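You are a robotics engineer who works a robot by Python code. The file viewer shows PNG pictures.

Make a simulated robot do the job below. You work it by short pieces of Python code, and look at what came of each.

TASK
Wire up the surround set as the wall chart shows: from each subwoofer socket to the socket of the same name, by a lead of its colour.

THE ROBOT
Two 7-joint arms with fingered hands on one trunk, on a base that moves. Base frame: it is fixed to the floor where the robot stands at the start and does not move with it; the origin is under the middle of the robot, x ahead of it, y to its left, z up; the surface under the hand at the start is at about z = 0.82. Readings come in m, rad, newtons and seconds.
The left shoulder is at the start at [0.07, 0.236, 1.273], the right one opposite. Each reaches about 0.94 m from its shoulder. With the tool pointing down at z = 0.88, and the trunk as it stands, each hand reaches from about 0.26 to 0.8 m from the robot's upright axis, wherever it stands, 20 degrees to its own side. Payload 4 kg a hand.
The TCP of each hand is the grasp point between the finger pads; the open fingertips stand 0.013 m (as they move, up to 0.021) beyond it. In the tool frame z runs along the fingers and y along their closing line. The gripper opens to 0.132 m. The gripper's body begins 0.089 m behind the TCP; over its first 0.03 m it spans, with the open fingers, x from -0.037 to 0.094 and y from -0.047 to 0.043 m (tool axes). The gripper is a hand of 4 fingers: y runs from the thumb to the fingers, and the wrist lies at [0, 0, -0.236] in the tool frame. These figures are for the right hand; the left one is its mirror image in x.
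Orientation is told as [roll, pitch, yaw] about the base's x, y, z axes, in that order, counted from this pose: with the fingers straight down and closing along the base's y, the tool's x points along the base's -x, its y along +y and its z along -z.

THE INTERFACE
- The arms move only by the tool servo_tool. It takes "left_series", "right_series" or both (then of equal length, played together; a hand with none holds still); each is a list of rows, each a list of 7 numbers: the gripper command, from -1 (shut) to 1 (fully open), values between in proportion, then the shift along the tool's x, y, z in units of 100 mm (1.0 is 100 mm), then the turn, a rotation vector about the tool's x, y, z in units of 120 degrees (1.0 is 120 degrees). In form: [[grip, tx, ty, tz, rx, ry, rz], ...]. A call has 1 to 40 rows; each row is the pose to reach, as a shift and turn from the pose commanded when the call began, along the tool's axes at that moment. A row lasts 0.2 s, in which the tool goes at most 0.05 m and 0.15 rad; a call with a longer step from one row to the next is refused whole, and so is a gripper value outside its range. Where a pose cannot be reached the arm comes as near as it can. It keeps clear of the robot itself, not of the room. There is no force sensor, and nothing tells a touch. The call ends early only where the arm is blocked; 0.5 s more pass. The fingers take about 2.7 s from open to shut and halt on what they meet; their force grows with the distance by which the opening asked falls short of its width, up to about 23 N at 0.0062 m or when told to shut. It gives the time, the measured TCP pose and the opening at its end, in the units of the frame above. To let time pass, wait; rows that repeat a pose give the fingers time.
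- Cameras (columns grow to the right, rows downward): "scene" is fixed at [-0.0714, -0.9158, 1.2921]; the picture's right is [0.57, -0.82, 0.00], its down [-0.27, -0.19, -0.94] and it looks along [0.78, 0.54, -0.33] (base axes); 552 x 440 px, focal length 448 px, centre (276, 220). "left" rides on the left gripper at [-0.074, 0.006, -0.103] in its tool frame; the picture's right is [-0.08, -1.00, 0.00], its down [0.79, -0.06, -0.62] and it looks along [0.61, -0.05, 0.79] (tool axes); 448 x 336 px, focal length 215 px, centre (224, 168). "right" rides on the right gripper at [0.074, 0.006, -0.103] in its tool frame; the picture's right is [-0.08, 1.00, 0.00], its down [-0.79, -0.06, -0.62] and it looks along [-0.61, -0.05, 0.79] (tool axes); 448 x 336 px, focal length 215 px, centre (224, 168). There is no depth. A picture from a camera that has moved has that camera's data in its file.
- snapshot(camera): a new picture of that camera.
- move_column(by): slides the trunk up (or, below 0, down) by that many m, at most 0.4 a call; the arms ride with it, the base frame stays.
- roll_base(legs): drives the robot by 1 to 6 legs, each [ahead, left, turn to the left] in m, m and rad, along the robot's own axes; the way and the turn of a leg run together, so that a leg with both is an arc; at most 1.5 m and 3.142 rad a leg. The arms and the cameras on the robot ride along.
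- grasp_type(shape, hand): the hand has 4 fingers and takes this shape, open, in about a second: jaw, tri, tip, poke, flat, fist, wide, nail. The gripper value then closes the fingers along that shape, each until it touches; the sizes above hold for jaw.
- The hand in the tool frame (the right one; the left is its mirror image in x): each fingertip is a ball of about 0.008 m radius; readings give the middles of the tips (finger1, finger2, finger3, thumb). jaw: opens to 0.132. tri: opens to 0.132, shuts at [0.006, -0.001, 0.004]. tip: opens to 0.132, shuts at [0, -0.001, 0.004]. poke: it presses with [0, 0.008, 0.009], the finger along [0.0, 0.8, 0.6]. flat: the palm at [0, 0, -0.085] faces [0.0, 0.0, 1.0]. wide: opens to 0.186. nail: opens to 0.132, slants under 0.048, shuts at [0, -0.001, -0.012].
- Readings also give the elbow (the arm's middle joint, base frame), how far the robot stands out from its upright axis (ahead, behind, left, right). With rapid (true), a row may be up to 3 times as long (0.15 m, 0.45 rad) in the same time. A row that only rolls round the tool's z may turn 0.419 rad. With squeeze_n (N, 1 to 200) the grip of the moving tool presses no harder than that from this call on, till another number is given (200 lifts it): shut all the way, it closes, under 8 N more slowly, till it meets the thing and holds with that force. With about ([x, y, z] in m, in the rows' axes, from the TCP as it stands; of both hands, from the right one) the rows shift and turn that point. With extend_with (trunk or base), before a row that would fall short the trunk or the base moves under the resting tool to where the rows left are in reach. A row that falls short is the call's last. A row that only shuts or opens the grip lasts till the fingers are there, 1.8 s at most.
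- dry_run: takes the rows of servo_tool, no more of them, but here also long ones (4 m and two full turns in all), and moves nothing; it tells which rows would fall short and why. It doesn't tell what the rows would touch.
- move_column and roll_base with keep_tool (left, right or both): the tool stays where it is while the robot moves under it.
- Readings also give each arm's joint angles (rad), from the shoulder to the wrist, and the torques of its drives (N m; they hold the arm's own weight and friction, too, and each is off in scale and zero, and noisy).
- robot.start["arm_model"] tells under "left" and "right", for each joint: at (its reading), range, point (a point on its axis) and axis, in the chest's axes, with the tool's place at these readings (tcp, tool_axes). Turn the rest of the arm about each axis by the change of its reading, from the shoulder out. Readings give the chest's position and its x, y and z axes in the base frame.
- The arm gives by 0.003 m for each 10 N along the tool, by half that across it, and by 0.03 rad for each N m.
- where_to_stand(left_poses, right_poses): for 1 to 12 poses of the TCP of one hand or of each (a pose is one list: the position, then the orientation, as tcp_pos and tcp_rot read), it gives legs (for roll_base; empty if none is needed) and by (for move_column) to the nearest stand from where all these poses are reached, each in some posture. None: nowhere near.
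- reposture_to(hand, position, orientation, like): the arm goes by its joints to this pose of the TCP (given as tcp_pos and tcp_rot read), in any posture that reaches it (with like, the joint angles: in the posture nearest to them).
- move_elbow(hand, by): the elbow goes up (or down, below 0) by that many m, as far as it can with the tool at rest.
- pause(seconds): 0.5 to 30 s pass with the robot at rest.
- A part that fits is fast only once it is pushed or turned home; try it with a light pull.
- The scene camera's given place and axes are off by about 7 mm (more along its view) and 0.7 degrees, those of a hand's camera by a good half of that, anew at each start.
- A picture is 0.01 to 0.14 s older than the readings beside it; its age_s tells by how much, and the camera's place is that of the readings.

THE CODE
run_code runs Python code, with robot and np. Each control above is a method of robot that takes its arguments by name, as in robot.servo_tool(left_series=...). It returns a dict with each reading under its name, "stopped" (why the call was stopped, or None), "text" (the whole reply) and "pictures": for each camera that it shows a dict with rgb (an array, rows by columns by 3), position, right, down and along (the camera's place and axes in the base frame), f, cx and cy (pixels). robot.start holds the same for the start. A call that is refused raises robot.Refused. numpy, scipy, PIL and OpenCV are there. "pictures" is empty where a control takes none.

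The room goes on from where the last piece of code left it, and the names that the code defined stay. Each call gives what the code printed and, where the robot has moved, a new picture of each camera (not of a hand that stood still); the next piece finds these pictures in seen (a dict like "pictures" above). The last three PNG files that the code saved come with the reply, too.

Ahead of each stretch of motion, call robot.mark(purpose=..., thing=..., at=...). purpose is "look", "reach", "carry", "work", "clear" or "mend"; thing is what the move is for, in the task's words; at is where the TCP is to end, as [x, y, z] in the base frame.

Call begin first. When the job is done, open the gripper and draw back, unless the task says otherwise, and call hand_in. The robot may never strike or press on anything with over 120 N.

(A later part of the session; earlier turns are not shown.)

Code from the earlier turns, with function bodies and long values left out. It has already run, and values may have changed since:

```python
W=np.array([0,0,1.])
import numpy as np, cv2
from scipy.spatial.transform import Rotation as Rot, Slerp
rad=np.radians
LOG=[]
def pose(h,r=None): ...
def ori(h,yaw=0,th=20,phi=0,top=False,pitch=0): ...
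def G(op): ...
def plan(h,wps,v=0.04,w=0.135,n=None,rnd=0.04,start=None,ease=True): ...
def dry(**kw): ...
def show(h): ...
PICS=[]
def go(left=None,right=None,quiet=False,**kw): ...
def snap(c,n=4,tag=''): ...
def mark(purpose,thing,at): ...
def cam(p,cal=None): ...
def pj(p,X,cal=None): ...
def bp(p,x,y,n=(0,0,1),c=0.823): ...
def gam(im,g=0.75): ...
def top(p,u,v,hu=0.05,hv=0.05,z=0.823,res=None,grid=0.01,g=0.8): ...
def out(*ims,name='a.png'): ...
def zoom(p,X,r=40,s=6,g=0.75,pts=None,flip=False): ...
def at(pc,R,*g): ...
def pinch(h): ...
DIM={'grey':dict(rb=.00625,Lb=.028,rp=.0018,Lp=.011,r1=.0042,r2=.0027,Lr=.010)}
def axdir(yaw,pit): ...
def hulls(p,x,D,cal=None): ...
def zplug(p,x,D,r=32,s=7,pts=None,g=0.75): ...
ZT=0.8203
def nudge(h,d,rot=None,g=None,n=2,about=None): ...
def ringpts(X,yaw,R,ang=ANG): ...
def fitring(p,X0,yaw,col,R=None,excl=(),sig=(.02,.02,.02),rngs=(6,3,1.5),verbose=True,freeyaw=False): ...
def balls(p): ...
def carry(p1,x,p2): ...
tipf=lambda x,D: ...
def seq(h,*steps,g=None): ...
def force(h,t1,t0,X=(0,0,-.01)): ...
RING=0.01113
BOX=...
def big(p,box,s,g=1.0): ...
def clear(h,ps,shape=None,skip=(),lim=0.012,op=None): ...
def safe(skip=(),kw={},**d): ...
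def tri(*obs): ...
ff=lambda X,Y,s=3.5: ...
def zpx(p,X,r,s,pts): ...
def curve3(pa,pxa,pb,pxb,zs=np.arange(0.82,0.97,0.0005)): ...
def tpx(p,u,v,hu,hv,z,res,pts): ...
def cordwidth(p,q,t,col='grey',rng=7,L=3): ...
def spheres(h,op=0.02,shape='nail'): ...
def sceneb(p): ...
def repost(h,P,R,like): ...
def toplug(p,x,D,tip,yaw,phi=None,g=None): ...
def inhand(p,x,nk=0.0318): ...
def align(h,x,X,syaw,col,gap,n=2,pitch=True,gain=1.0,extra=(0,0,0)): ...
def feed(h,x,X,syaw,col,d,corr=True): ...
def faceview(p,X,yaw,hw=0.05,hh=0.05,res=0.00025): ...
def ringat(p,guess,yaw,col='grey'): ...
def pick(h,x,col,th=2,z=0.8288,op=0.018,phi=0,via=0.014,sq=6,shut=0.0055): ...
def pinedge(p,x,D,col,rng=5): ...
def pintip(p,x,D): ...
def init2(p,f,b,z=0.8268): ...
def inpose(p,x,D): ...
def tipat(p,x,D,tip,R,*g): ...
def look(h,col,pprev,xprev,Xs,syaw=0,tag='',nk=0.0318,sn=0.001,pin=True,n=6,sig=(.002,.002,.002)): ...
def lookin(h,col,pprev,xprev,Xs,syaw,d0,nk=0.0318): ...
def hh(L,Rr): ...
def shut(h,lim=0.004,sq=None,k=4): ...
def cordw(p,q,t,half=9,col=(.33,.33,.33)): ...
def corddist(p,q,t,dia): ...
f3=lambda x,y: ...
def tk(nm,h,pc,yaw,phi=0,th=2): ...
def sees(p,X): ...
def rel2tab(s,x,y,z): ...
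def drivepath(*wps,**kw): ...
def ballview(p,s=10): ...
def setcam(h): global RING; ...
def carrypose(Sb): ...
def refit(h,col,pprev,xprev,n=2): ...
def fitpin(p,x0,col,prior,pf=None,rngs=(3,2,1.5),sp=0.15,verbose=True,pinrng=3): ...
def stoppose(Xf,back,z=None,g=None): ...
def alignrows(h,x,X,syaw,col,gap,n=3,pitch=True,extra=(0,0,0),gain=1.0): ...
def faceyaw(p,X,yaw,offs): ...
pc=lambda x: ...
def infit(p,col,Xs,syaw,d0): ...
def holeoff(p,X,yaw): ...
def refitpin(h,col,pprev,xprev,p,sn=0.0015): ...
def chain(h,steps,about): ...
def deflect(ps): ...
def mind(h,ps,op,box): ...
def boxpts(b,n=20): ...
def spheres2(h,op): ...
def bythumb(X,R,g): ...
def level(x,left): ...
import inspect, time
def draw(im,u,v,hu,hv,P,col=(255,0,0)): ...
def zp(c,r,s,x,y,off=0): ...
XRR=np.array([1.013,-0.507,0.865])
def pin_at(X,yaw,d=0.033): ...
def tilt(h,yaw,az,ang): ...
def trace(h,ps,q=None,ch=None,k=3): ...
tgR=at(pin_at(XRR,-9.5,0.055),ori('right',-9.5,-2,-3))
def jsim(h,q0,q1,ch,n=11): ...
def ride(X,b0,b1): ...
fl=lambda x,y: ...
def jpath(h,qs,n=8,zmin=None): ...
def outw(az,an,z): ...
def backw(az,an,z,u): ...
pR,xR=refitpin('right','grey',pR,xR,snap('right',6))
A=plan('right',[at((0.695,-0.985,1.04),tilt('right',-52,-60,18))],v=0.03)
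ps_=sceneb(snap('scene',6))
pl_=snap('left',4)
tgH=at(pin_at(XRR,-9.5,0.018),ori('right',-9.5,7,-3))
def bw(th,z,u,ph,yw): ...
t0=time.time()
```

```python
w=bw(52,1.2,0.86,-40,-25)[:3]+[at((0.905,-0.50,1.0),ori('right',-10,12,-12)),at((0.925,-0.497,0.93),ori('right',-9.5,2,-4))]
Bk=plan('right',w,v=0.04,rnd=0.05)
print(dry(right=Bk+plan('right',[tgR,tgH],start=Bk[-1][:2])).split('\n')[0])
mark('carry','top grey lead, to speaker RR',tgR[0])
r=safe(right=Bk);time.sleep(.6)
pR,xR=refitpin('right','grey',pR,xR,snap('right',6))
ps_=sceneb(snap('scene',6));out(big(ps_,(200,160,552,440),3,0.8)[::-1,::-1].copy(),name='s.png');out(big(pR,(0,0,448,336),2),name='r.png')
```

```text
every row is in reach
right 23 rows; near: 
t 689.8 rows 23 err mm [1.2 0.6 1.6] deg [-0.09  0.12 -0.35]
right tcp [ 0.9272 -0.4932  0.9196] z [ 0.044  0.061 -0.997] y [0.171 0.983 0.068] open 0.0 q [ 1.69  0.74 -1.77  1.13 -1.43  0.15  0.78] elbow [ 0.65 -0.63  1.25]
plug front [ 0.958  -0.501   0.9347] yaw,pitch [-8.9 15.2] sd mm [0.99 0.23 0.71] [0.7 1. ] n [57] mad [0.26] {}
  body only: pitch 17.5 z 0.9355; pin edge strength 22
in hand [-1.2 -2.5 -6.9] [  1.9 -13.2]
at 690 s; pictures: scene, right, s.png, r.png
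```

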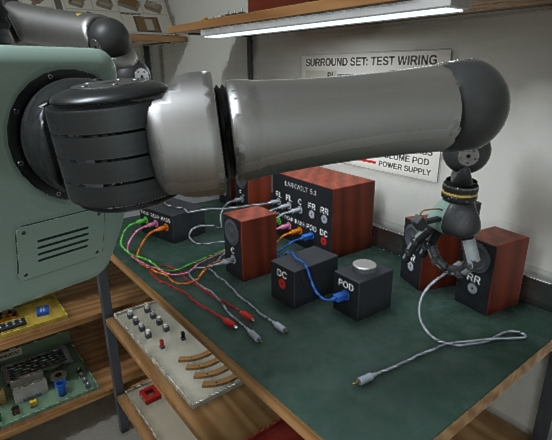

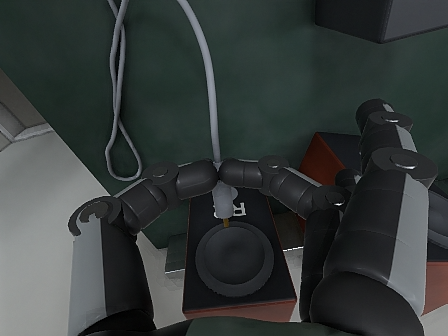

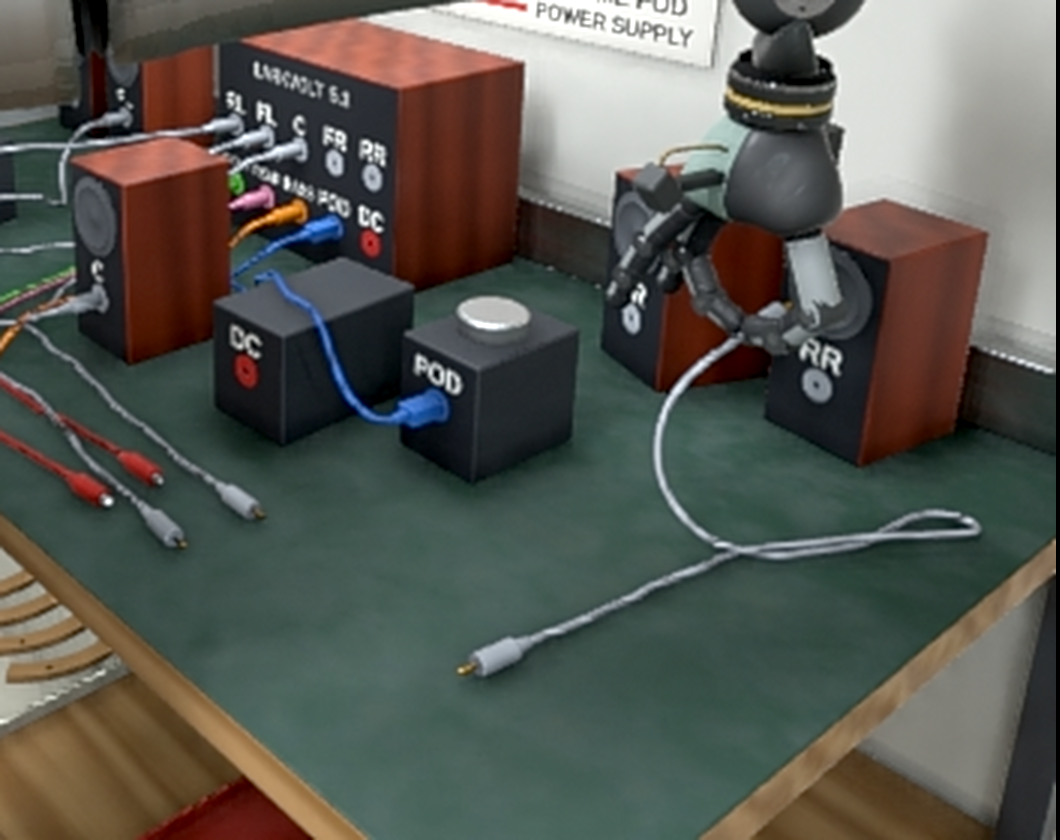

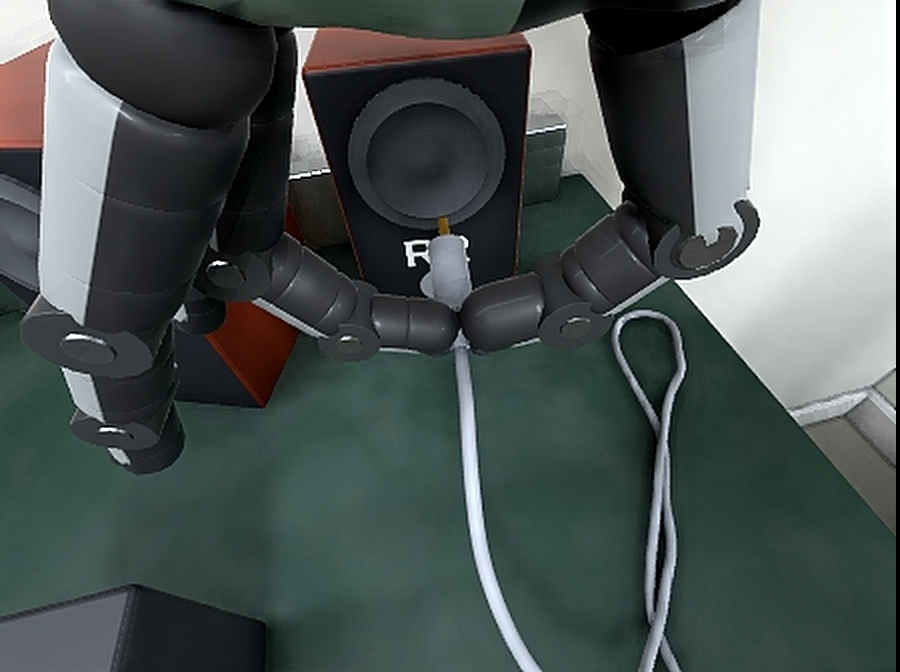

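```python
im=pR['rgb'].copy();s=3;im=cv2.resize(gam(im,0.7),None,fx=s,fy=s,interpolation=cv2.INTER_CUBIC)
for k in ('FR','RR','POD'):
    for q in pj(pR,boxpts(BOX[k]) if inspect.signature(boxpts).parameters.keys()!={'k'} else boxpts(k)): cv2.circle(im,(int((q[0]+.5)*s),int((q[1]+.5)*s)),1,(0,255,255),-1)
for q in pj(pR,ringpts(XRR,rad(-9.5),RING)): cv2.circle(im,(int((q[0]+.5)*s),int((q[1]+.5)*s)),1,(255,0,255),-1)
out(im[::-1,::-1].copy())
print(bp(pR,*fl(262,406),c=ZT),bp(pR,*fl(297,335),c=ZT),bp(pR,*fl(190,402),c=ZT))
```

```text
[ 0.9992 -0.397   0.8203] [ 1.0463 -0.4174  0.8203] [ 1.014  -0.3563  0.8203]
at 690 s; pictures: a.png
```

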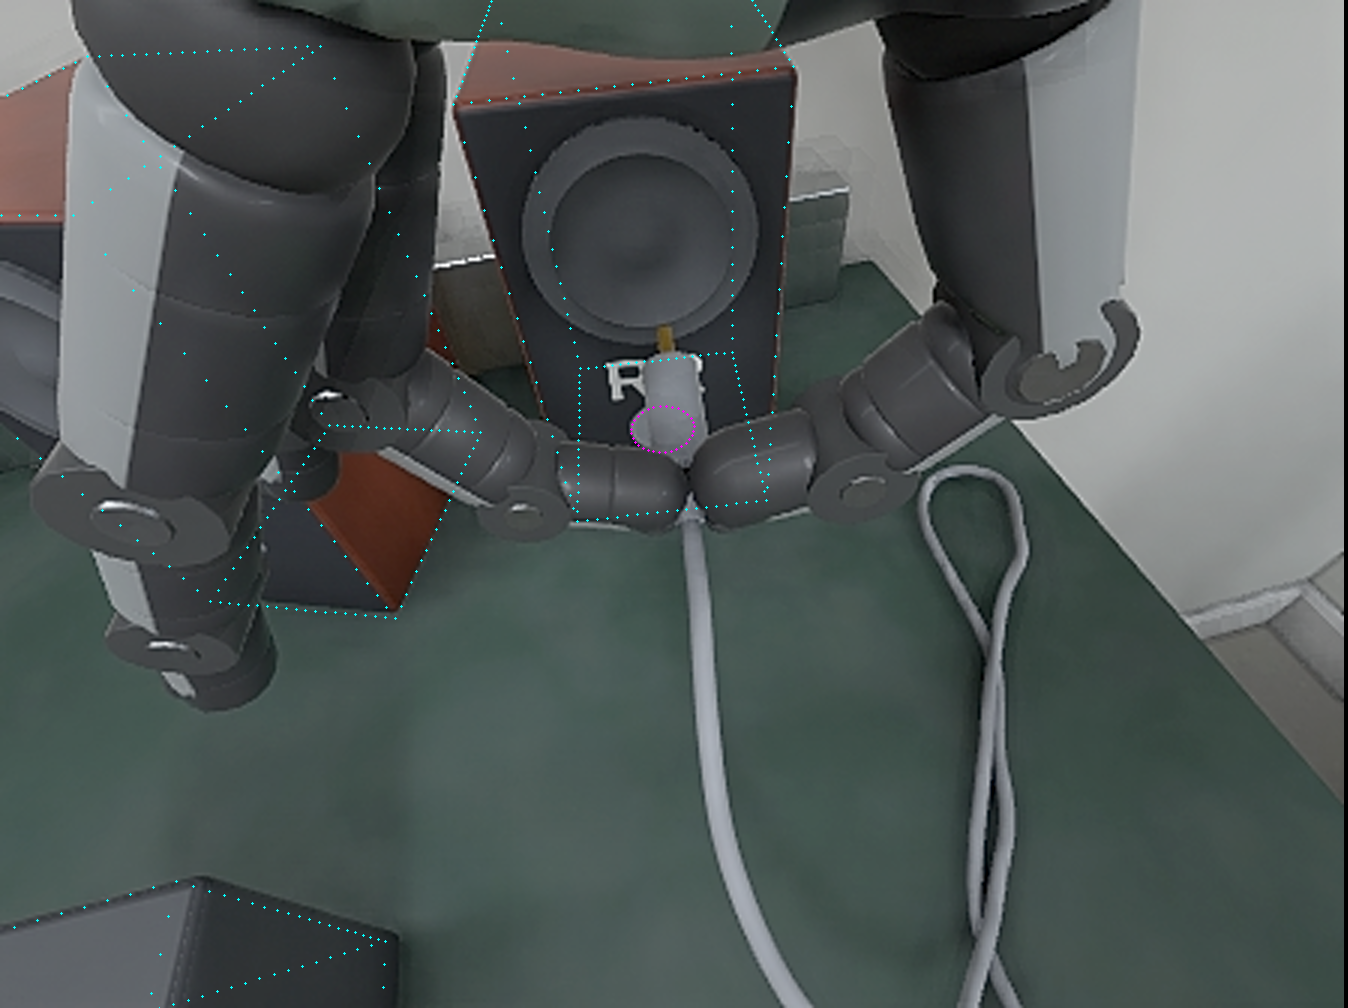

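```python
def handto(p,x,col,R,tip):
    "TCP pose with axes R that puts the held plug's tip at tip"
    P0,R0=p['pose'];return (np.array(tip,float)-R@(R0.T@(tipf(x,DIM[col])-P0)),R)
RY=rad(-9.5);ra=axdir(RY,0);rl=np.array([-ra[1],ra[0],0])
Rh=ori('right',-10.5,-2.5,-38)
tg=handto(pR,xR,'grey',Rh,XRR-ra*0.017)
xe=carry(pR,xR,{'pose':tg}) if False else None
home=at(XRR-ra*0.021+[0,-0.002,0.003],ori('right',-10,8,-38),G(0.021))
clear('right',[home],skip=('RR',),lim=0.02)
Rr=plan('right',[(tg[0]+np.array([-0.014,-0.004,0.025]),ori('right',-10,-1,-28)),tg],v=0.02,rnd=0.03)
print(dry(right=Rr+plan('right',[home[:2]],start=tg)).split('\n')[0])
r=safe(right=Rr)
pR,xR,X1=look('right','grey',pR,xR,XRR,syaw=RY,sig=(.004,.004,.003))
out(zplug(pR,xR,DIM['grey'],40,7,pts=ringpts(X1,RY,RING))[::-1,::-1].copy());out(big(pR,(0,0,448,336),2),name='r.png')
```

```text
right 1 rows; near: FR-spare 9mm@0
every row is in reach
right 7 rows; near: FR-spare 11mm@4
t 691.7 rows 7 err mm [ 2.1  0.4 -0.4] deg [ 0.04 -0.26  0.29]
right tcp [ 0.9583 -0.4863  0.8538] z [ 0.07   0.614 -0.787] y [0.137 0.775 0.617] open 0.0 q [ 1.43  0.8  -1.7   0.8  -1.06  0.71  0.5 ] elbow [ 0.64 -0.66  1.18]
plug front [ 0.9894 -0.4978  0.8638] yaw,pitch [-11.6  11.2] sd mm [0.7  0.21 0.43] [0.6 0.8] n [72] mad [0.12] {}
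  body only: pitch 9.7 z 0.8634; pin edge strength 15
ring [ 1.0136 -0.5066  0.8652] yaw -9.5 sd mm [0.48 0.1  0.27] n 72 mad 0.08
tip-socket mm (along,left,up) [-15.5   4.3   0.6] yaw err -2.1 in hand [-1.2 -1.7 -6.3] [  5.6 -11.9]
at 692 s; pictures: scene, right, a.png, r.png
```

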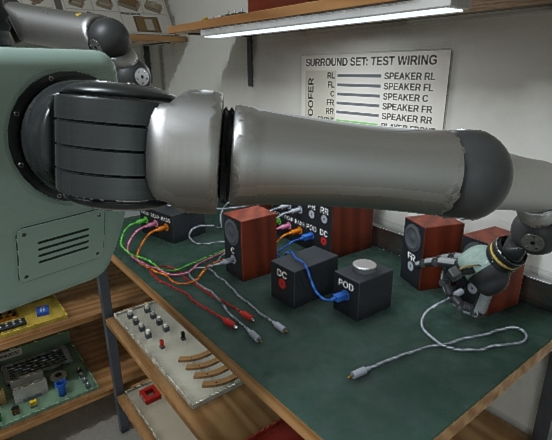

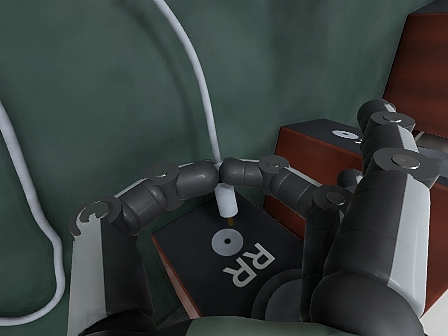

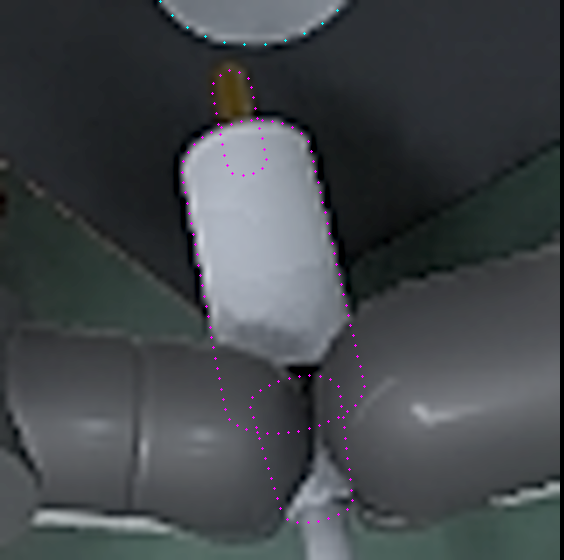

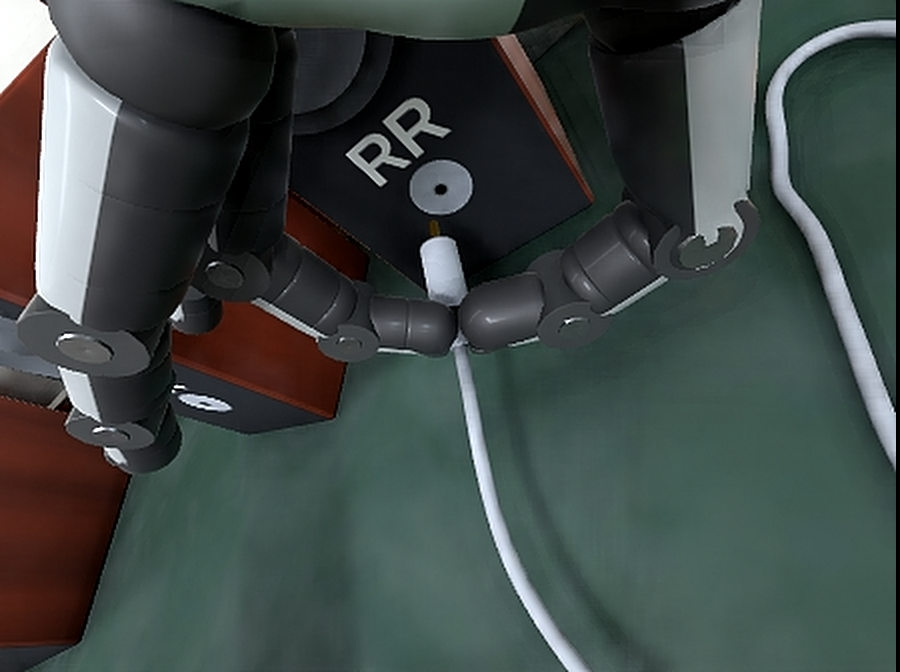

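```python
XRR=X1.copy();BOX['RR']=(XRR[0]+0.0495*ra[0],XRR[1]+0.0495*ra[1],0.097,0.076,0.147,-9.5);BOX['FR']=(1.0575,-0.381,0.097,0.076,0.147,-22.5)
P0,R0=pR['pose']
for ang in (0,2,4,6):
    Rn=Rot.from_rotvec(rl*rad(ang)+W*rad(1.5)).as_matrix()@R0
    tg=handto(pR,xR,'grey',Rn,XRR+ra*0.002);print(ang,end=' ');clear('right',[tg+(-1,)],lim=0.012,op=0.0)
```

```text
0 right 1 rows; near: RR-palm -2mm@0, RR-spare 5mm@0
2 right 1 rows; near: RR-palm -5mm@0, RR-spare 2mm@0
4 right 1 rows; near: RR-palm -8mm@0, RR-spare -0mm@0
6 right 1 rows; near: RR-palm -10mm@0, RR-spare -3mm@0
at 692 s; pictures: none, as the robot has not moved
```

```python
mark('work','grey plug into speaker RR',pose('right')[0]+ra*0.03)
r=go(right=nudge('right',ra*0.0122-rl*0.0043-W*0.0005,n=2),quiet=True)
pR,xR,X1=look('right','grey',pR,xR,XRR,syaw=RY,pin=False)
out(zplug(pR,xR,DIM['grey'],30,10,pts=ringpts(X1,RY,RING))[::-1,::-1].copy(),zoom(pR,X1,16,18,flip=True))
```

```text
plug front [ 0.9993 -0.5044  0.8619] yaw,pitch [-12.4  11.2] sd mm [0.9  0.34 0.7 ] [1.5 2.2] n [69] mad [0.12] {}
ring [ 1.0131 -0.5076  0.8648] yaw -9.5 sd mm [0.46 0.12 0.27] n 61 mad 0.09
tip-socket mm (along,left,up) [-4.3  0.4 -0.9] yaw err -2.9 in hand [-2.6 -3.1 -6.1] [  5.  -12.4]
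at 694 s; pictures: scene, right, a.png
```

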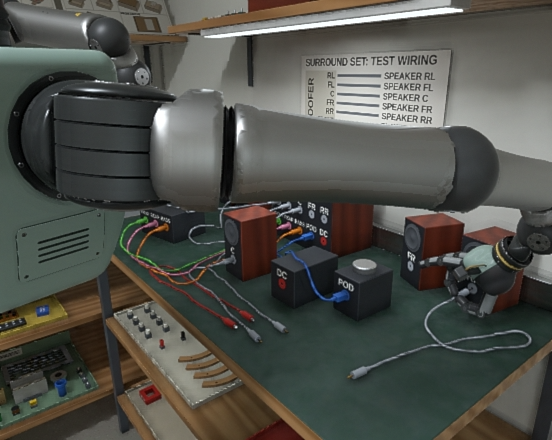

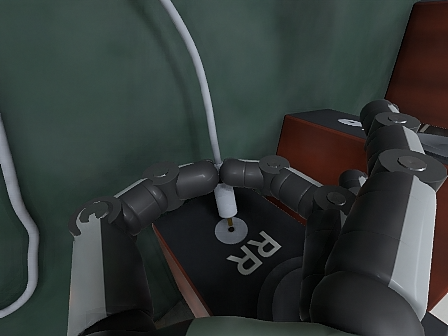

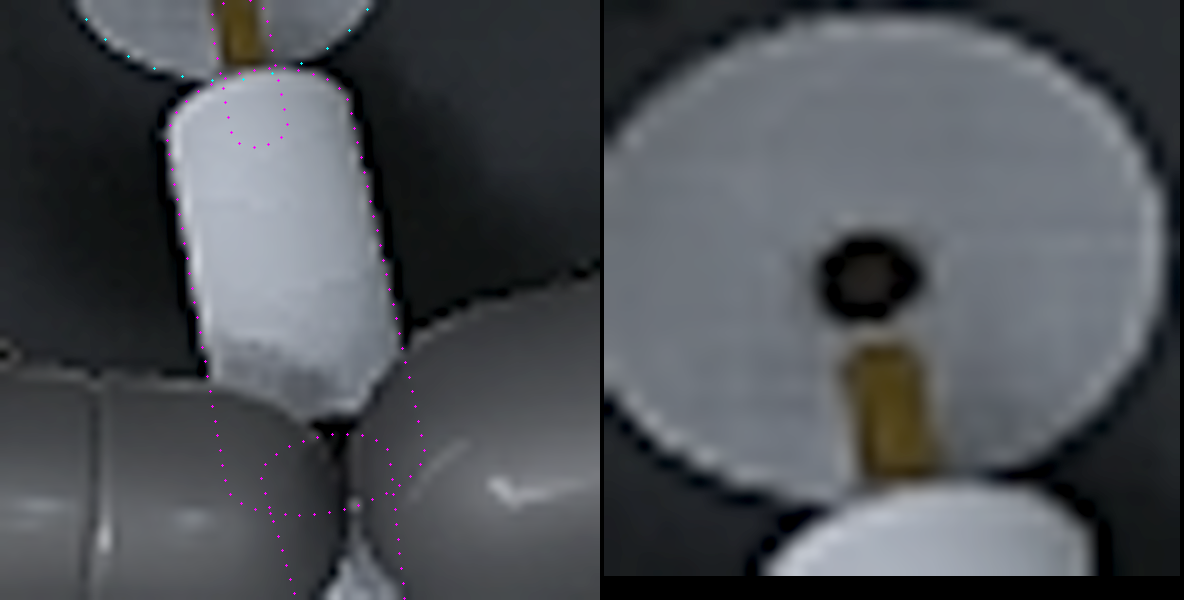

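```python
T0=LOG[-1];XRR=X1.copy()
r=go(right=nudge('right',ra*0.0036-rl*0.0002+W*0.0008,n=1),quiet=True)
pR,xR,X1=look('right','grey',pR,xR,XRR,syaw=RY,pin=False);force('right',LOG[-1],T0,(-.04,0,-.01))
out(zplug(pR,xR,DIM['grey'],30,10,pts=ringpts(X1,RY,RING))[::-1,::-1].copy(),zoom(pR,X1,16,18,flip=True))
```

```text
plug front [ 1.0018 -0.5062  0.8639] yaw,pitch [-11.3  11.8] sd mm [0.89 0.35 0.71] [1.4 2.3] n [69] mad [0.14] {}
ring [ 1.0127 -0.5079  0.8653] yaw -9.5 sd mm [0.51 0.14 0.3 ] n 55 mad 0.10
tip-socket mm (along,left,up) [-1.2 -0.5  0.7] yaw err -1.8 in hand [-2.1 -3.1 -7.6] [  6.4 -12.3]
force on hand [-1.2  0.7 -1.3] resid [ 0.9 -0.1 -0.6  0.8 -0.1 -0.3  0.2]
at 694 s; pictures: scene, a.png
```

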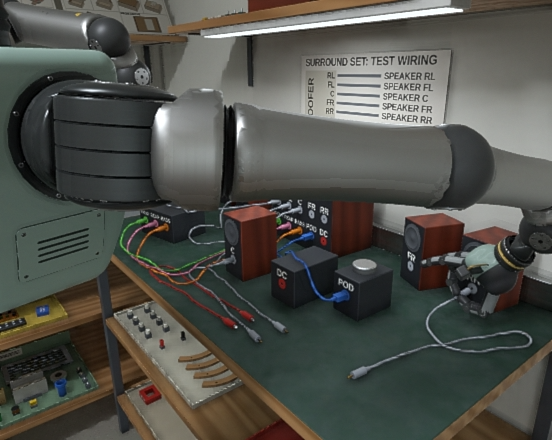

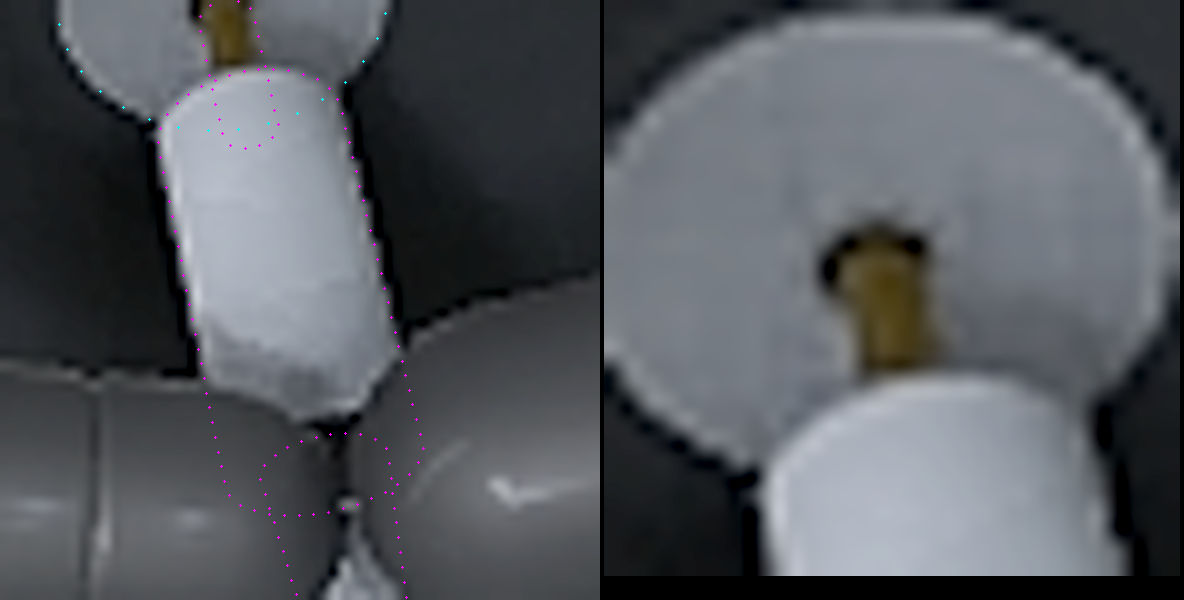

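```python
r=go(right=seq('right',rl*0.0003-W*0.0004+ra*0.001,rl*0.0003-W*0.0003+ra*0.0045),quiet=True)
pR,xR,X1=lookin('right','grey',pR,xR,XRR,RY,0.002)
infit(pR,'grey',X1,RY,0.002)
out(zplug(pR,xR,DIM['grey'],30,10,pts=ringpts(X1,RY,RING))[::-1,::-1].copy(),zoom(pR,X1,16,18,flip=True))
```

```text
depth 0.0 yaw err -2.1 pitch 12.6 in hand [-1.5 -2.8 -5.2] [  6.6 -13.3] socket [ 1.0145 -0.5076  0.8653] moved [ 1.4 -0.   0.5] open 0.0
force on hand [-4.1  1.5 -0.9] resid [ 1.8 -1.5 -2.8 -0.3 -0.   0.1  0.2]
491 depth 7.0 yaw -0.8 pitch 10.5 ring [ 1.0145 -0.5076  0.8653] pinch-ring [-40.6  -2.2  -3.6] hand yaw -8.6
at 695 s; pictures: scene, a.png
```

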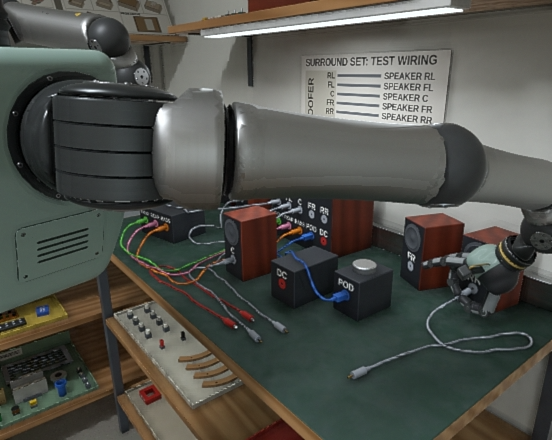

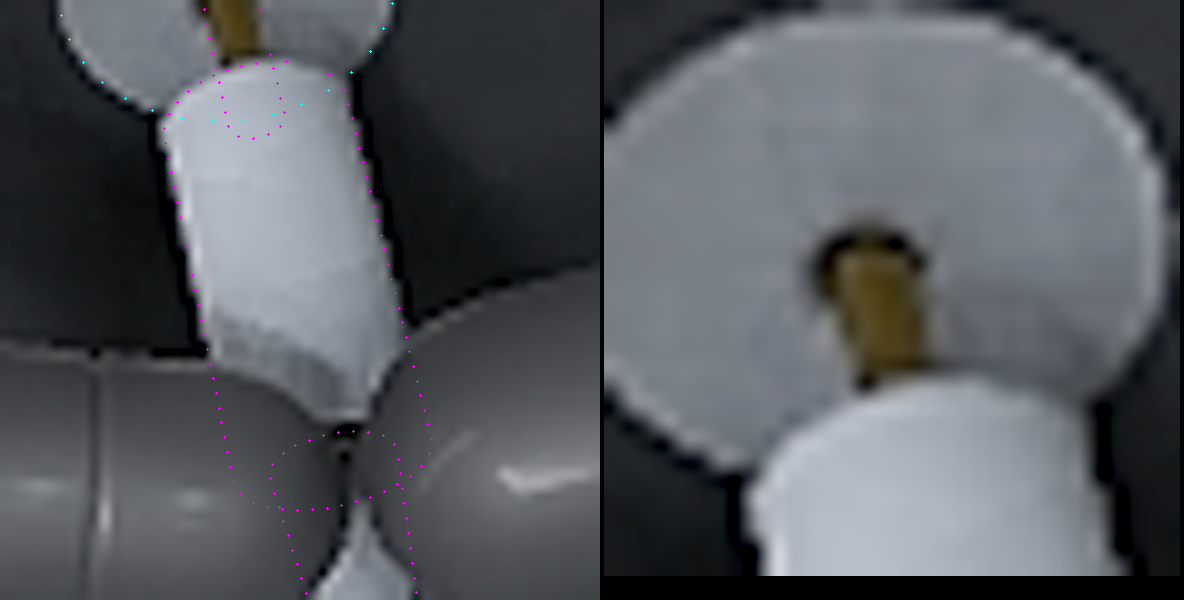

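```python
for X in [(-.04,0,-.01),(-.037,0.03,-.098),(-.033,0.05,-.07),(-.045,0,-.12)]: force('right',LOG[-1],T0,X)
a,b=PICS[-2],PICS[-1];print(a['cam'],b['cam'],cam(a)[0],cam(b)[0])
out(zoom(a,(226,205),40,8,flip=True),zoom(b,(226,205),40,8,flip=True))
ps_=snap('scene',8);out(big(ps_,(400,200,552,350),6,0.8)[::-1,::-1].copy(),name='s.png')
```

```text
force on hand [-4.1  1.5 -0.9] resid [ 1.8 -1.5 -2.8 -0.3 -0.   0.1  0.2]
force on hand [-6.1  1.5 -0.7] resid [ 1.6 -1.1 -3.1 -0.2  0.3 -0.8 -2. ]
force on hand [-5.3  1.2 -0.9] resid [ 1.8 -1.  -3.2 -0.4  1.  -1.2 -3. ]
force on hand [-6.4  2.1 -0.6] resid [ 1.7 -1.3 -2.7 -0.1 -0.3 -0.3  0. ]
right right [ 0.8917 -0.5413  0.9416] [ 0.8962 -0.541   0.9411]
at 695 s; pictures: a.png, s.png
```

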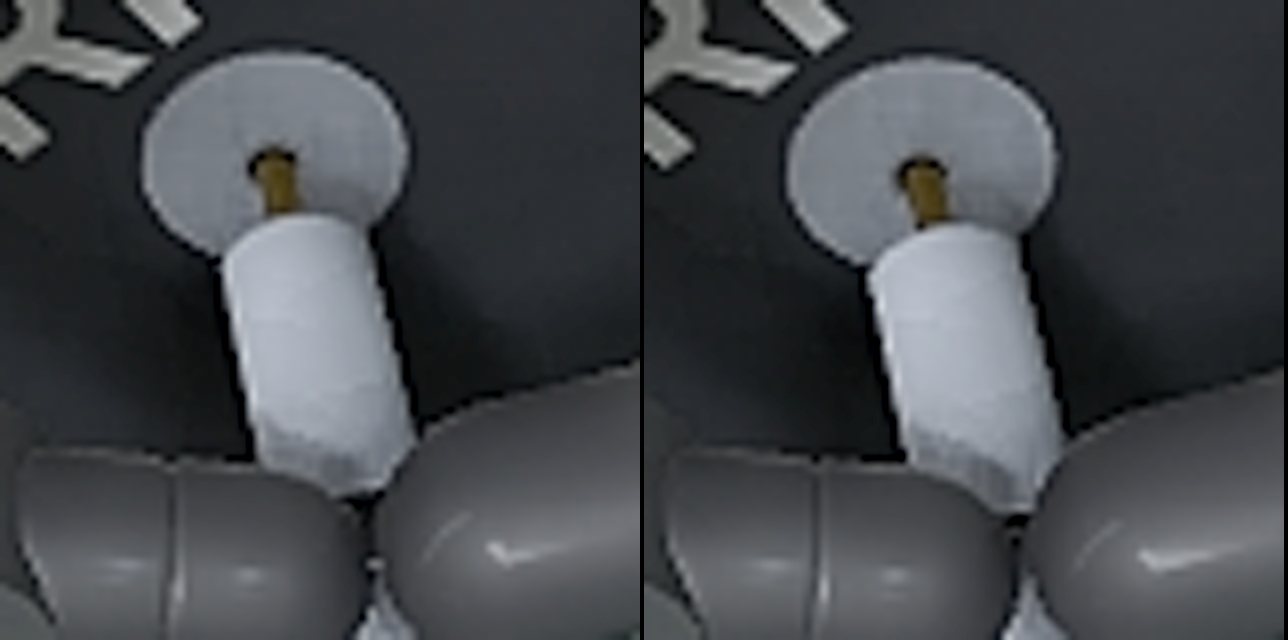

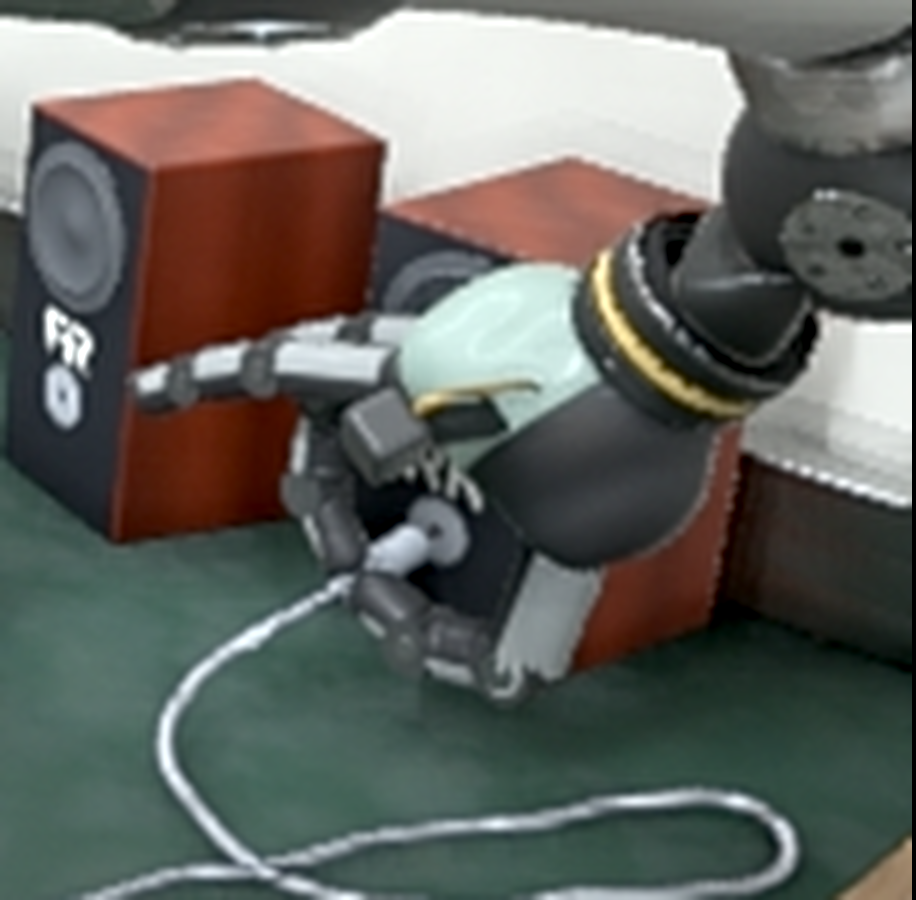

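```python
XRR=X1.copy();ab=pinch('right');ay=-pose('right')[1][:,1]
print(ay)
r=go(right=chain('right',[(W*0.0023-rl*0.0003,ay*0.8),(W*0.0046-rl*0.0007+ra*0.0003,ay*1.6)],ab),quiet=True)
pR,xR,X1=lookin('right','grey',pR,xR,XRR,RY,0.002)
out(zplug(pR,xR,DIM['grey'],30,10,pts=ringpts(X1,RY,RING))[::-1,::-1].copy(),zoom(pR,X1,16,18,flip=True))
```

```text
[-0.1394 -0.7767 -0.6143]
depth 0.6 yaw err -3.1 pitch 7.6 in hand [-0.3 -3.1 -4.6] [ 2.5 -8.5] socket [ 1.0133 -0.5089  0.8649] moved [-1.2 -1.2 -0.4] open 0.0
force on hand [-4.2  0.7 -0.6] resid [-0.2 -0.1 -1.  -0.8  0.3  0.7 -0.2]
at 696 s; pictures: scene, right, a.png
```

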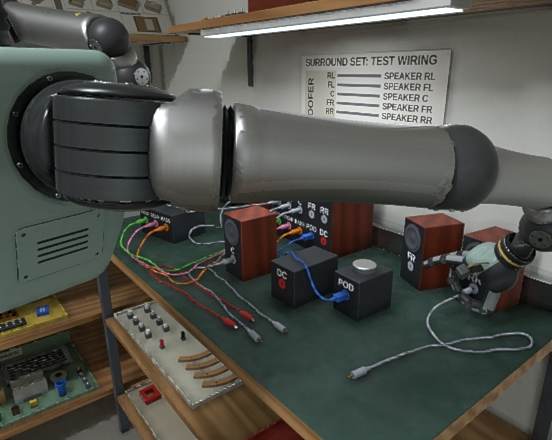

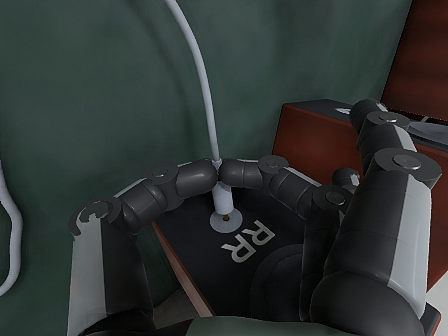

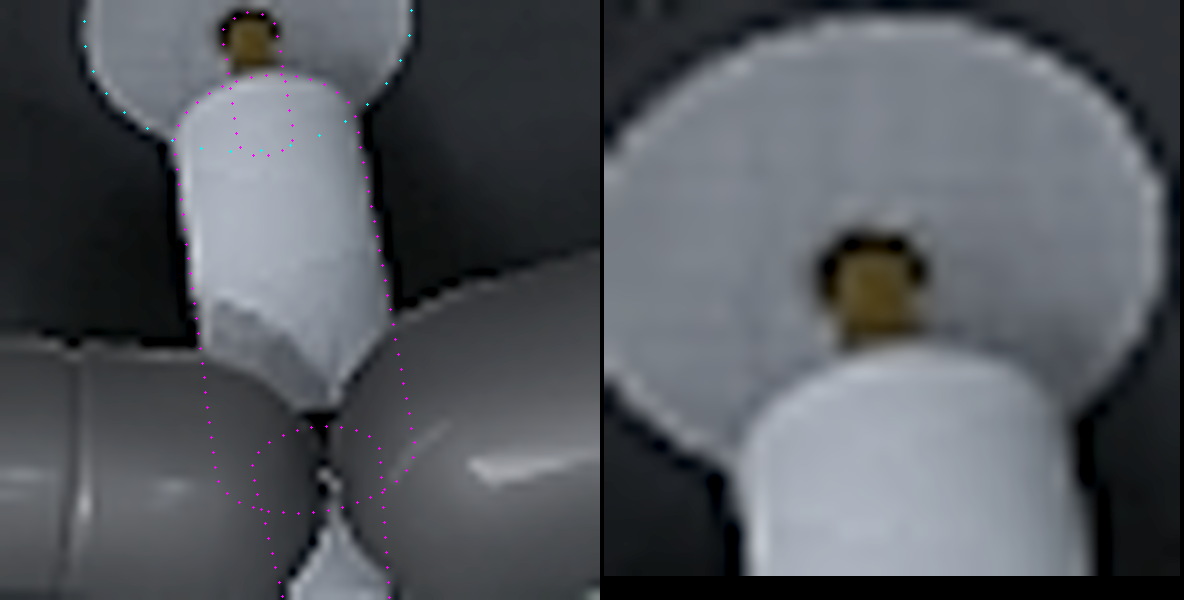

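```python
XRR=X1.copy();up=-pose('right')[1][:,2];up-=ra*(up@ra);up/=np.linalg.norm(up);print(up)
r=go(right=seq('right',-ra*0.0028+up*0.0004-rl*0.0002),quiet=True)
pR,xR,X1=look('right','grey',pR,xR,XRR,syaw=RY,pin=False);force('right',LOG[-1],T0,(-.04,0,-.01))
out(zplug(pR,xR,DIM['grey'],30,10,pts=ringpts(X1,RY,RING))[::-1,::-1].copy(),zoom(pR,X1,16,18,flip=True))
```

```text
[-0.1015 -0.6063  0.7888]
plug front [ 1.004  -0.5072  0.8648] yaw,pitch [-11.    7.1] sd mm [0.9  0.33 0.69] [1.4 2.2] n [59] mad [0.12] {}
ring [ 1.0137 -0.5088  0.8655] yaw -9.5 sd mm [0.54 0.14 0.32] n 54 mad 0.12
tip-socket mm (along,left,up) [ 0.  -0.3  0.6] yaw err -1.5 in hand [-0.4 -4.1 -5.2] [ 3.5 -6.9]
force on hand [ 1.1 -0.3  0. ] resid [-0.5  0.6 -0.   0.2  0.2 -0.  -1.3]
at 696 s; pictures: scene, a.png
```

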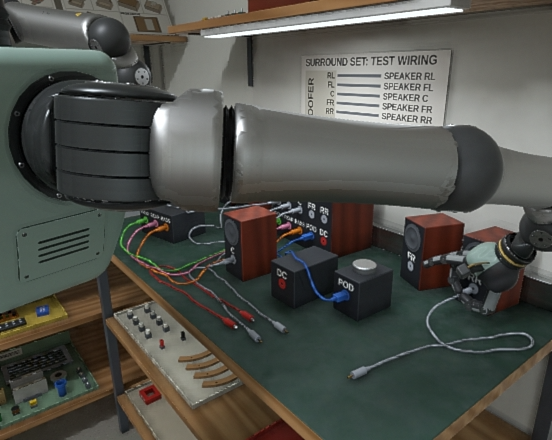

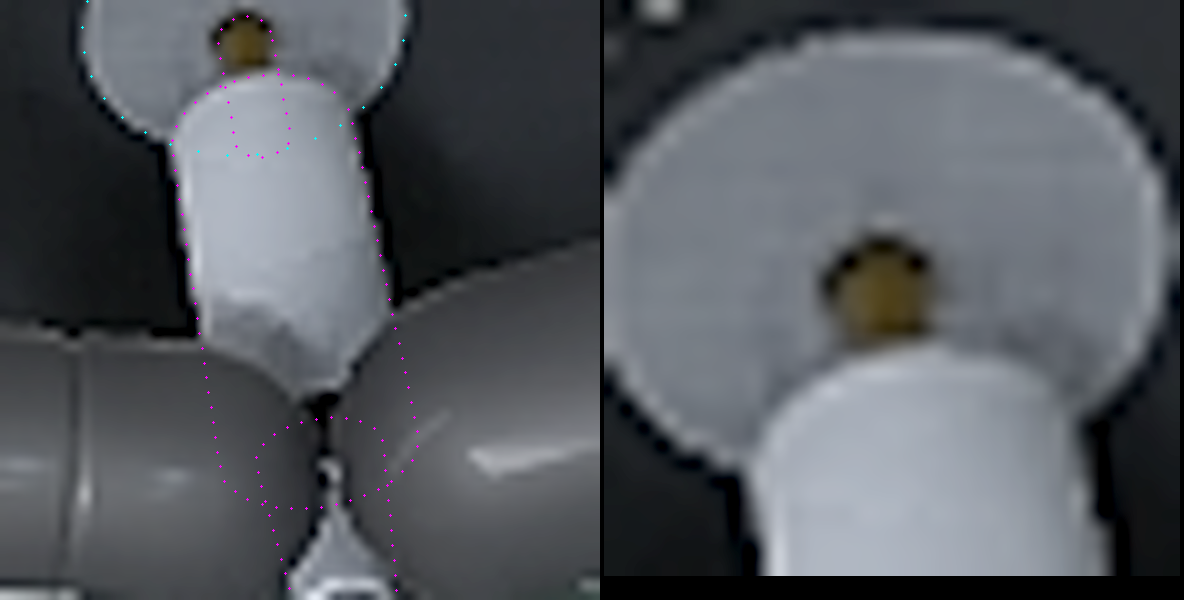

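```python
XRR=X1.copy();ab=pinch('right')
r=go(right=chain('right',[(W*0.0008+ra*0.001,ay*0.3),(W*0.0018-rl*0.0004+ra*0.003,ay*1.0),(W*0.0028-rl*0.0008+ra*0.0052,ay*2.0)],ab),quiet=True)
pR,xR,X1=lookin('right','grey',pR,xR,XRR,RY,0.003)
out(zplug(pR,xR,DIM['grey'],30,10,pts=ringpts(X1,RY,RING))[::-1,::-1].copy(),zoom(pR,X1,16,18,flip=True))
```

```text
depth 1.6 yaw err -0.9 pitch 4.4 in hand [-0.4 -2.9 -5.2] [ 2.8 -2.5] socket [ 1.0147 -0.5094  0.8661] moved [ 1.  -0.6  0.6] open 0.0
force on hand [-4.9 -0.1 -0.9] resid [-0.8  1.4  0.6  1.2  0.2 -0.4 -1.7]
at 698 s; pictures: scene, a.png
```

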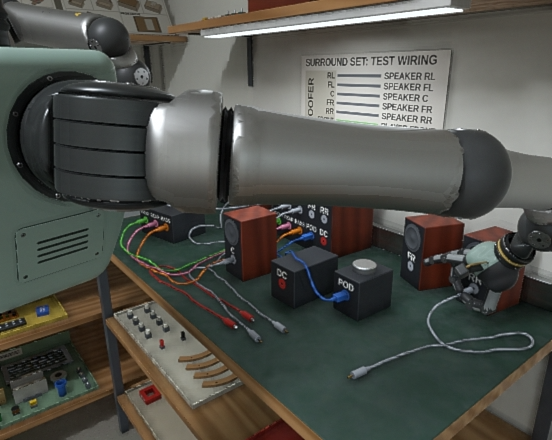

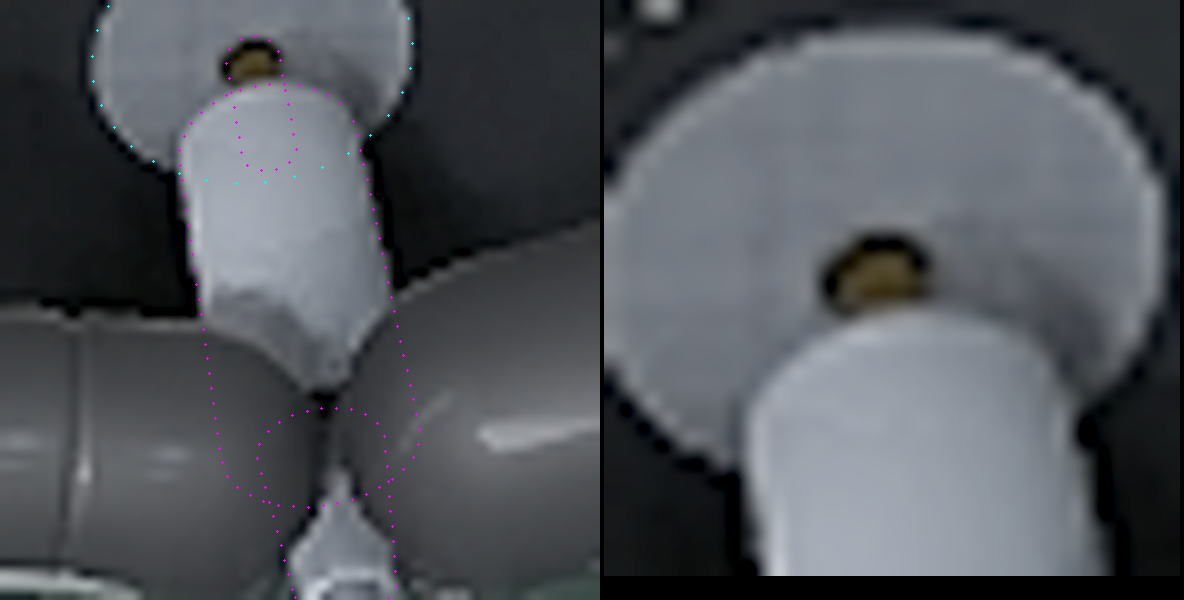

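```python
XRR=X1.copy();ab=pinch('right')
r=go(right=chain('right',[(W*0.0012+ra*0.002,ay*0.8),(W*0.0024-rl*0.0002+ra*0.005,ay*1.6),(W*0.0026-rl*0.0003+ra*0.008,ay*2.2),(W*0.0026-rl*0.0003+ra*0.011,ay*2.5)],ab),quiet=True)
time.sleep(.4);p=snap('right',2);Xg=fitring(p,XRR+ra*0.008,RY,'grey',excl=balls(p)+hulls(p,carry(pR,xR,p),DIM['grey']),sig=(.005,.003,.001),rngs=(8,5,3,1.5))[0]
pR,xR,X1=lookin('right','grey',pR,xR,Xg,RY,0.004);print('slid',((X1-XRR)*1e3).round(1))
out(zplug(pR,xR,DIM['grey'],30,10,pts=ringpts(X1,RY,RING))[::-1,::-1].copy(),zoom(pR,X1,16,18,flip=True))
```

```text
ring [ 1.0224 -0.5171  0.8648] yaw -9.5 sd mm [0.68 0.12 0.4 ] n 53 mad 0.21
depth 2.1 yaw err -3.1 pitch 2.5 in hand [-3.2 -4.3 -5.3] [ 0.4 -0.3] socket [ 1.0232 -0.517   0.8644] moved [ 0.7  0.1 -0.4] open 0.0
force on hand [-15.4  -2.4  -0.9] resid [-0.5  1.6  0.8  2.1  0.3 -0.3  0.6]
slid [ 8.5 -7.6 -1.7]
at 699 s; pictures: scene, right, a.png
```

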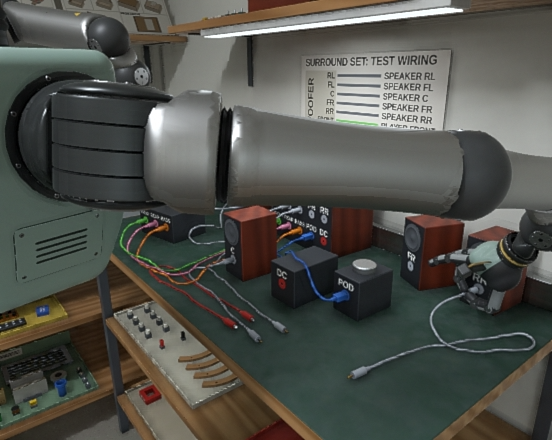

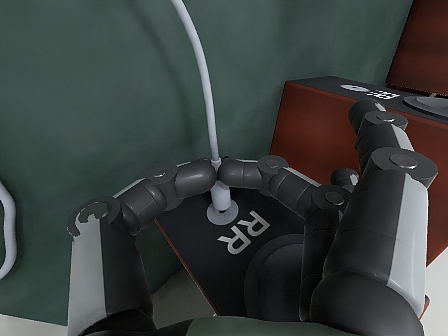

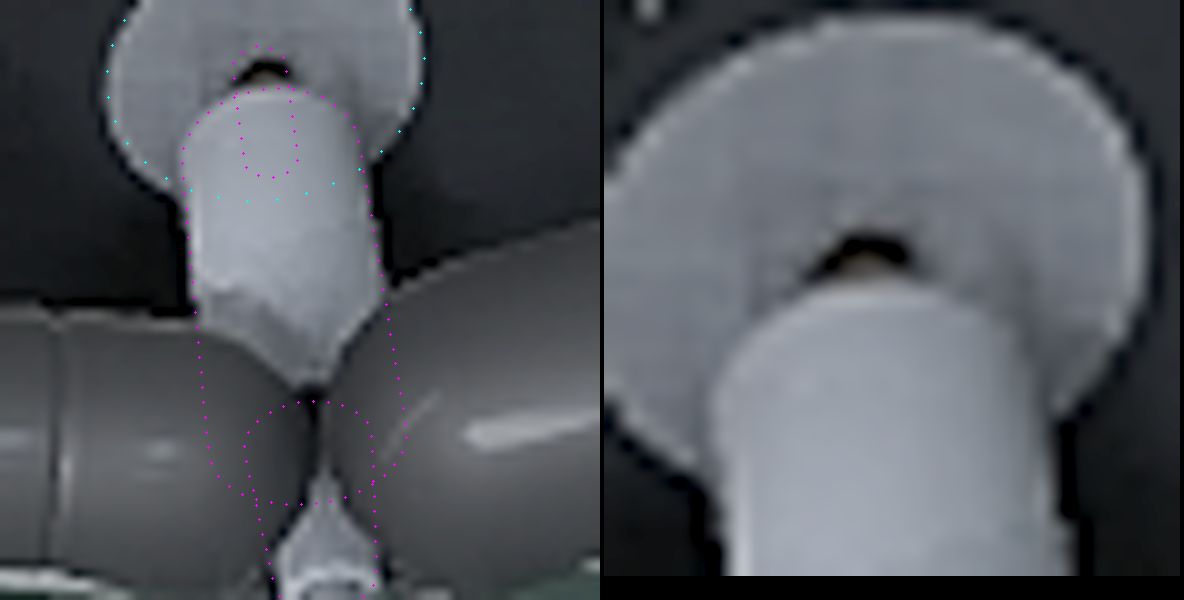

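```python
show('right');print([ (q['id'],q['pose'][0].round(4),cam(q)[0].round(4)) for q in PICS[-4:]])
for q in (PICS[-3],PICS[-1]): fitring(q,X1 if q is PICS[-1] else XRR,RY,'grey',excl=balls(q)+hulls(q,carry(pR,xR,q),DIM['grey']),sig=(.005,.003,.001),rngs=(3,1.5),freeyaw=True)
def drawbox(p,bs,s=3,g=0.6,box=None,flip=True):
    im=cv2.resize(gam(p['rgb'],g),None,fx=s,fy=s,interpolation=cv2.INTER_CUBIC)
    for b,c in zip(bs,[(0,255,255),(255,0,255),(255,255,0)]):
        for q in pj(p,boxpts(b)): cv2.circle(im,(int((q[0]+.5)*s),int((q[1]+.5)*s)),1,c,-1)
    if box: im=im[box[1]*s:box[3]*s,box[0]*s:box[2]*s]
    return im[::-1,::-1].copy() if flip else im
def spk(X,yaw): a=axdir(rad(yaw),0);return (X[0]+0.0495*a[0],X[1]+0.0495*a[1],0.097,0.076,0.147,yaw)
out(drawbox(pR,[spk(X1,-9.5),spk(X1,-4),BOX['FR']]))
ps_=sceneb(snap('scene',8));out(drawbox(ps_,[spk(X1,-9.5),spk(X1,-4),BOX['FR']],s=7,box=(390,200,552,330),flip=False),name='s.png')
```

```text
right tcp [ 0.9829 -0.5009  0.8613] z [ 0.162  0.593 -0.789] y [0.153 0.775 0.614] open 0.0 q [ 1.42  0.8  -1.66  0.75 -1.02  0.66  0.5 ] elbow [ 0.64 -0.65  1.18]
[(494, array([ 0.9736, -0.4948,  0.8593]), array([ 0.8921, -0.5412,  0.9444])), (495, array([ 0.976 , -0.4967,  0.8606]), array([ 0.892 , -0.5398,  0.945 ])), (496, array([ 0.9829, -0.5009,  0.8613]), array([ 0.8981, -0.5423,  0.9433])), (497, array([ 0.9829, -0.5009,  0.8613]), array([ 0.8981, -0.5423,  0.9433]))]
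ring [ 1.0149 -0.5093  0.8659] yaw -8.6 sd mm [0.58 0.14 0.35] n 54 mad 0.10
ring [ 1.0222 -0.5169  0.8648] yaw -4.2 sd mm [0.54 0.11 0.32] n 54 mad 0.09
at 699 s; pictures: a.png, s.png
```

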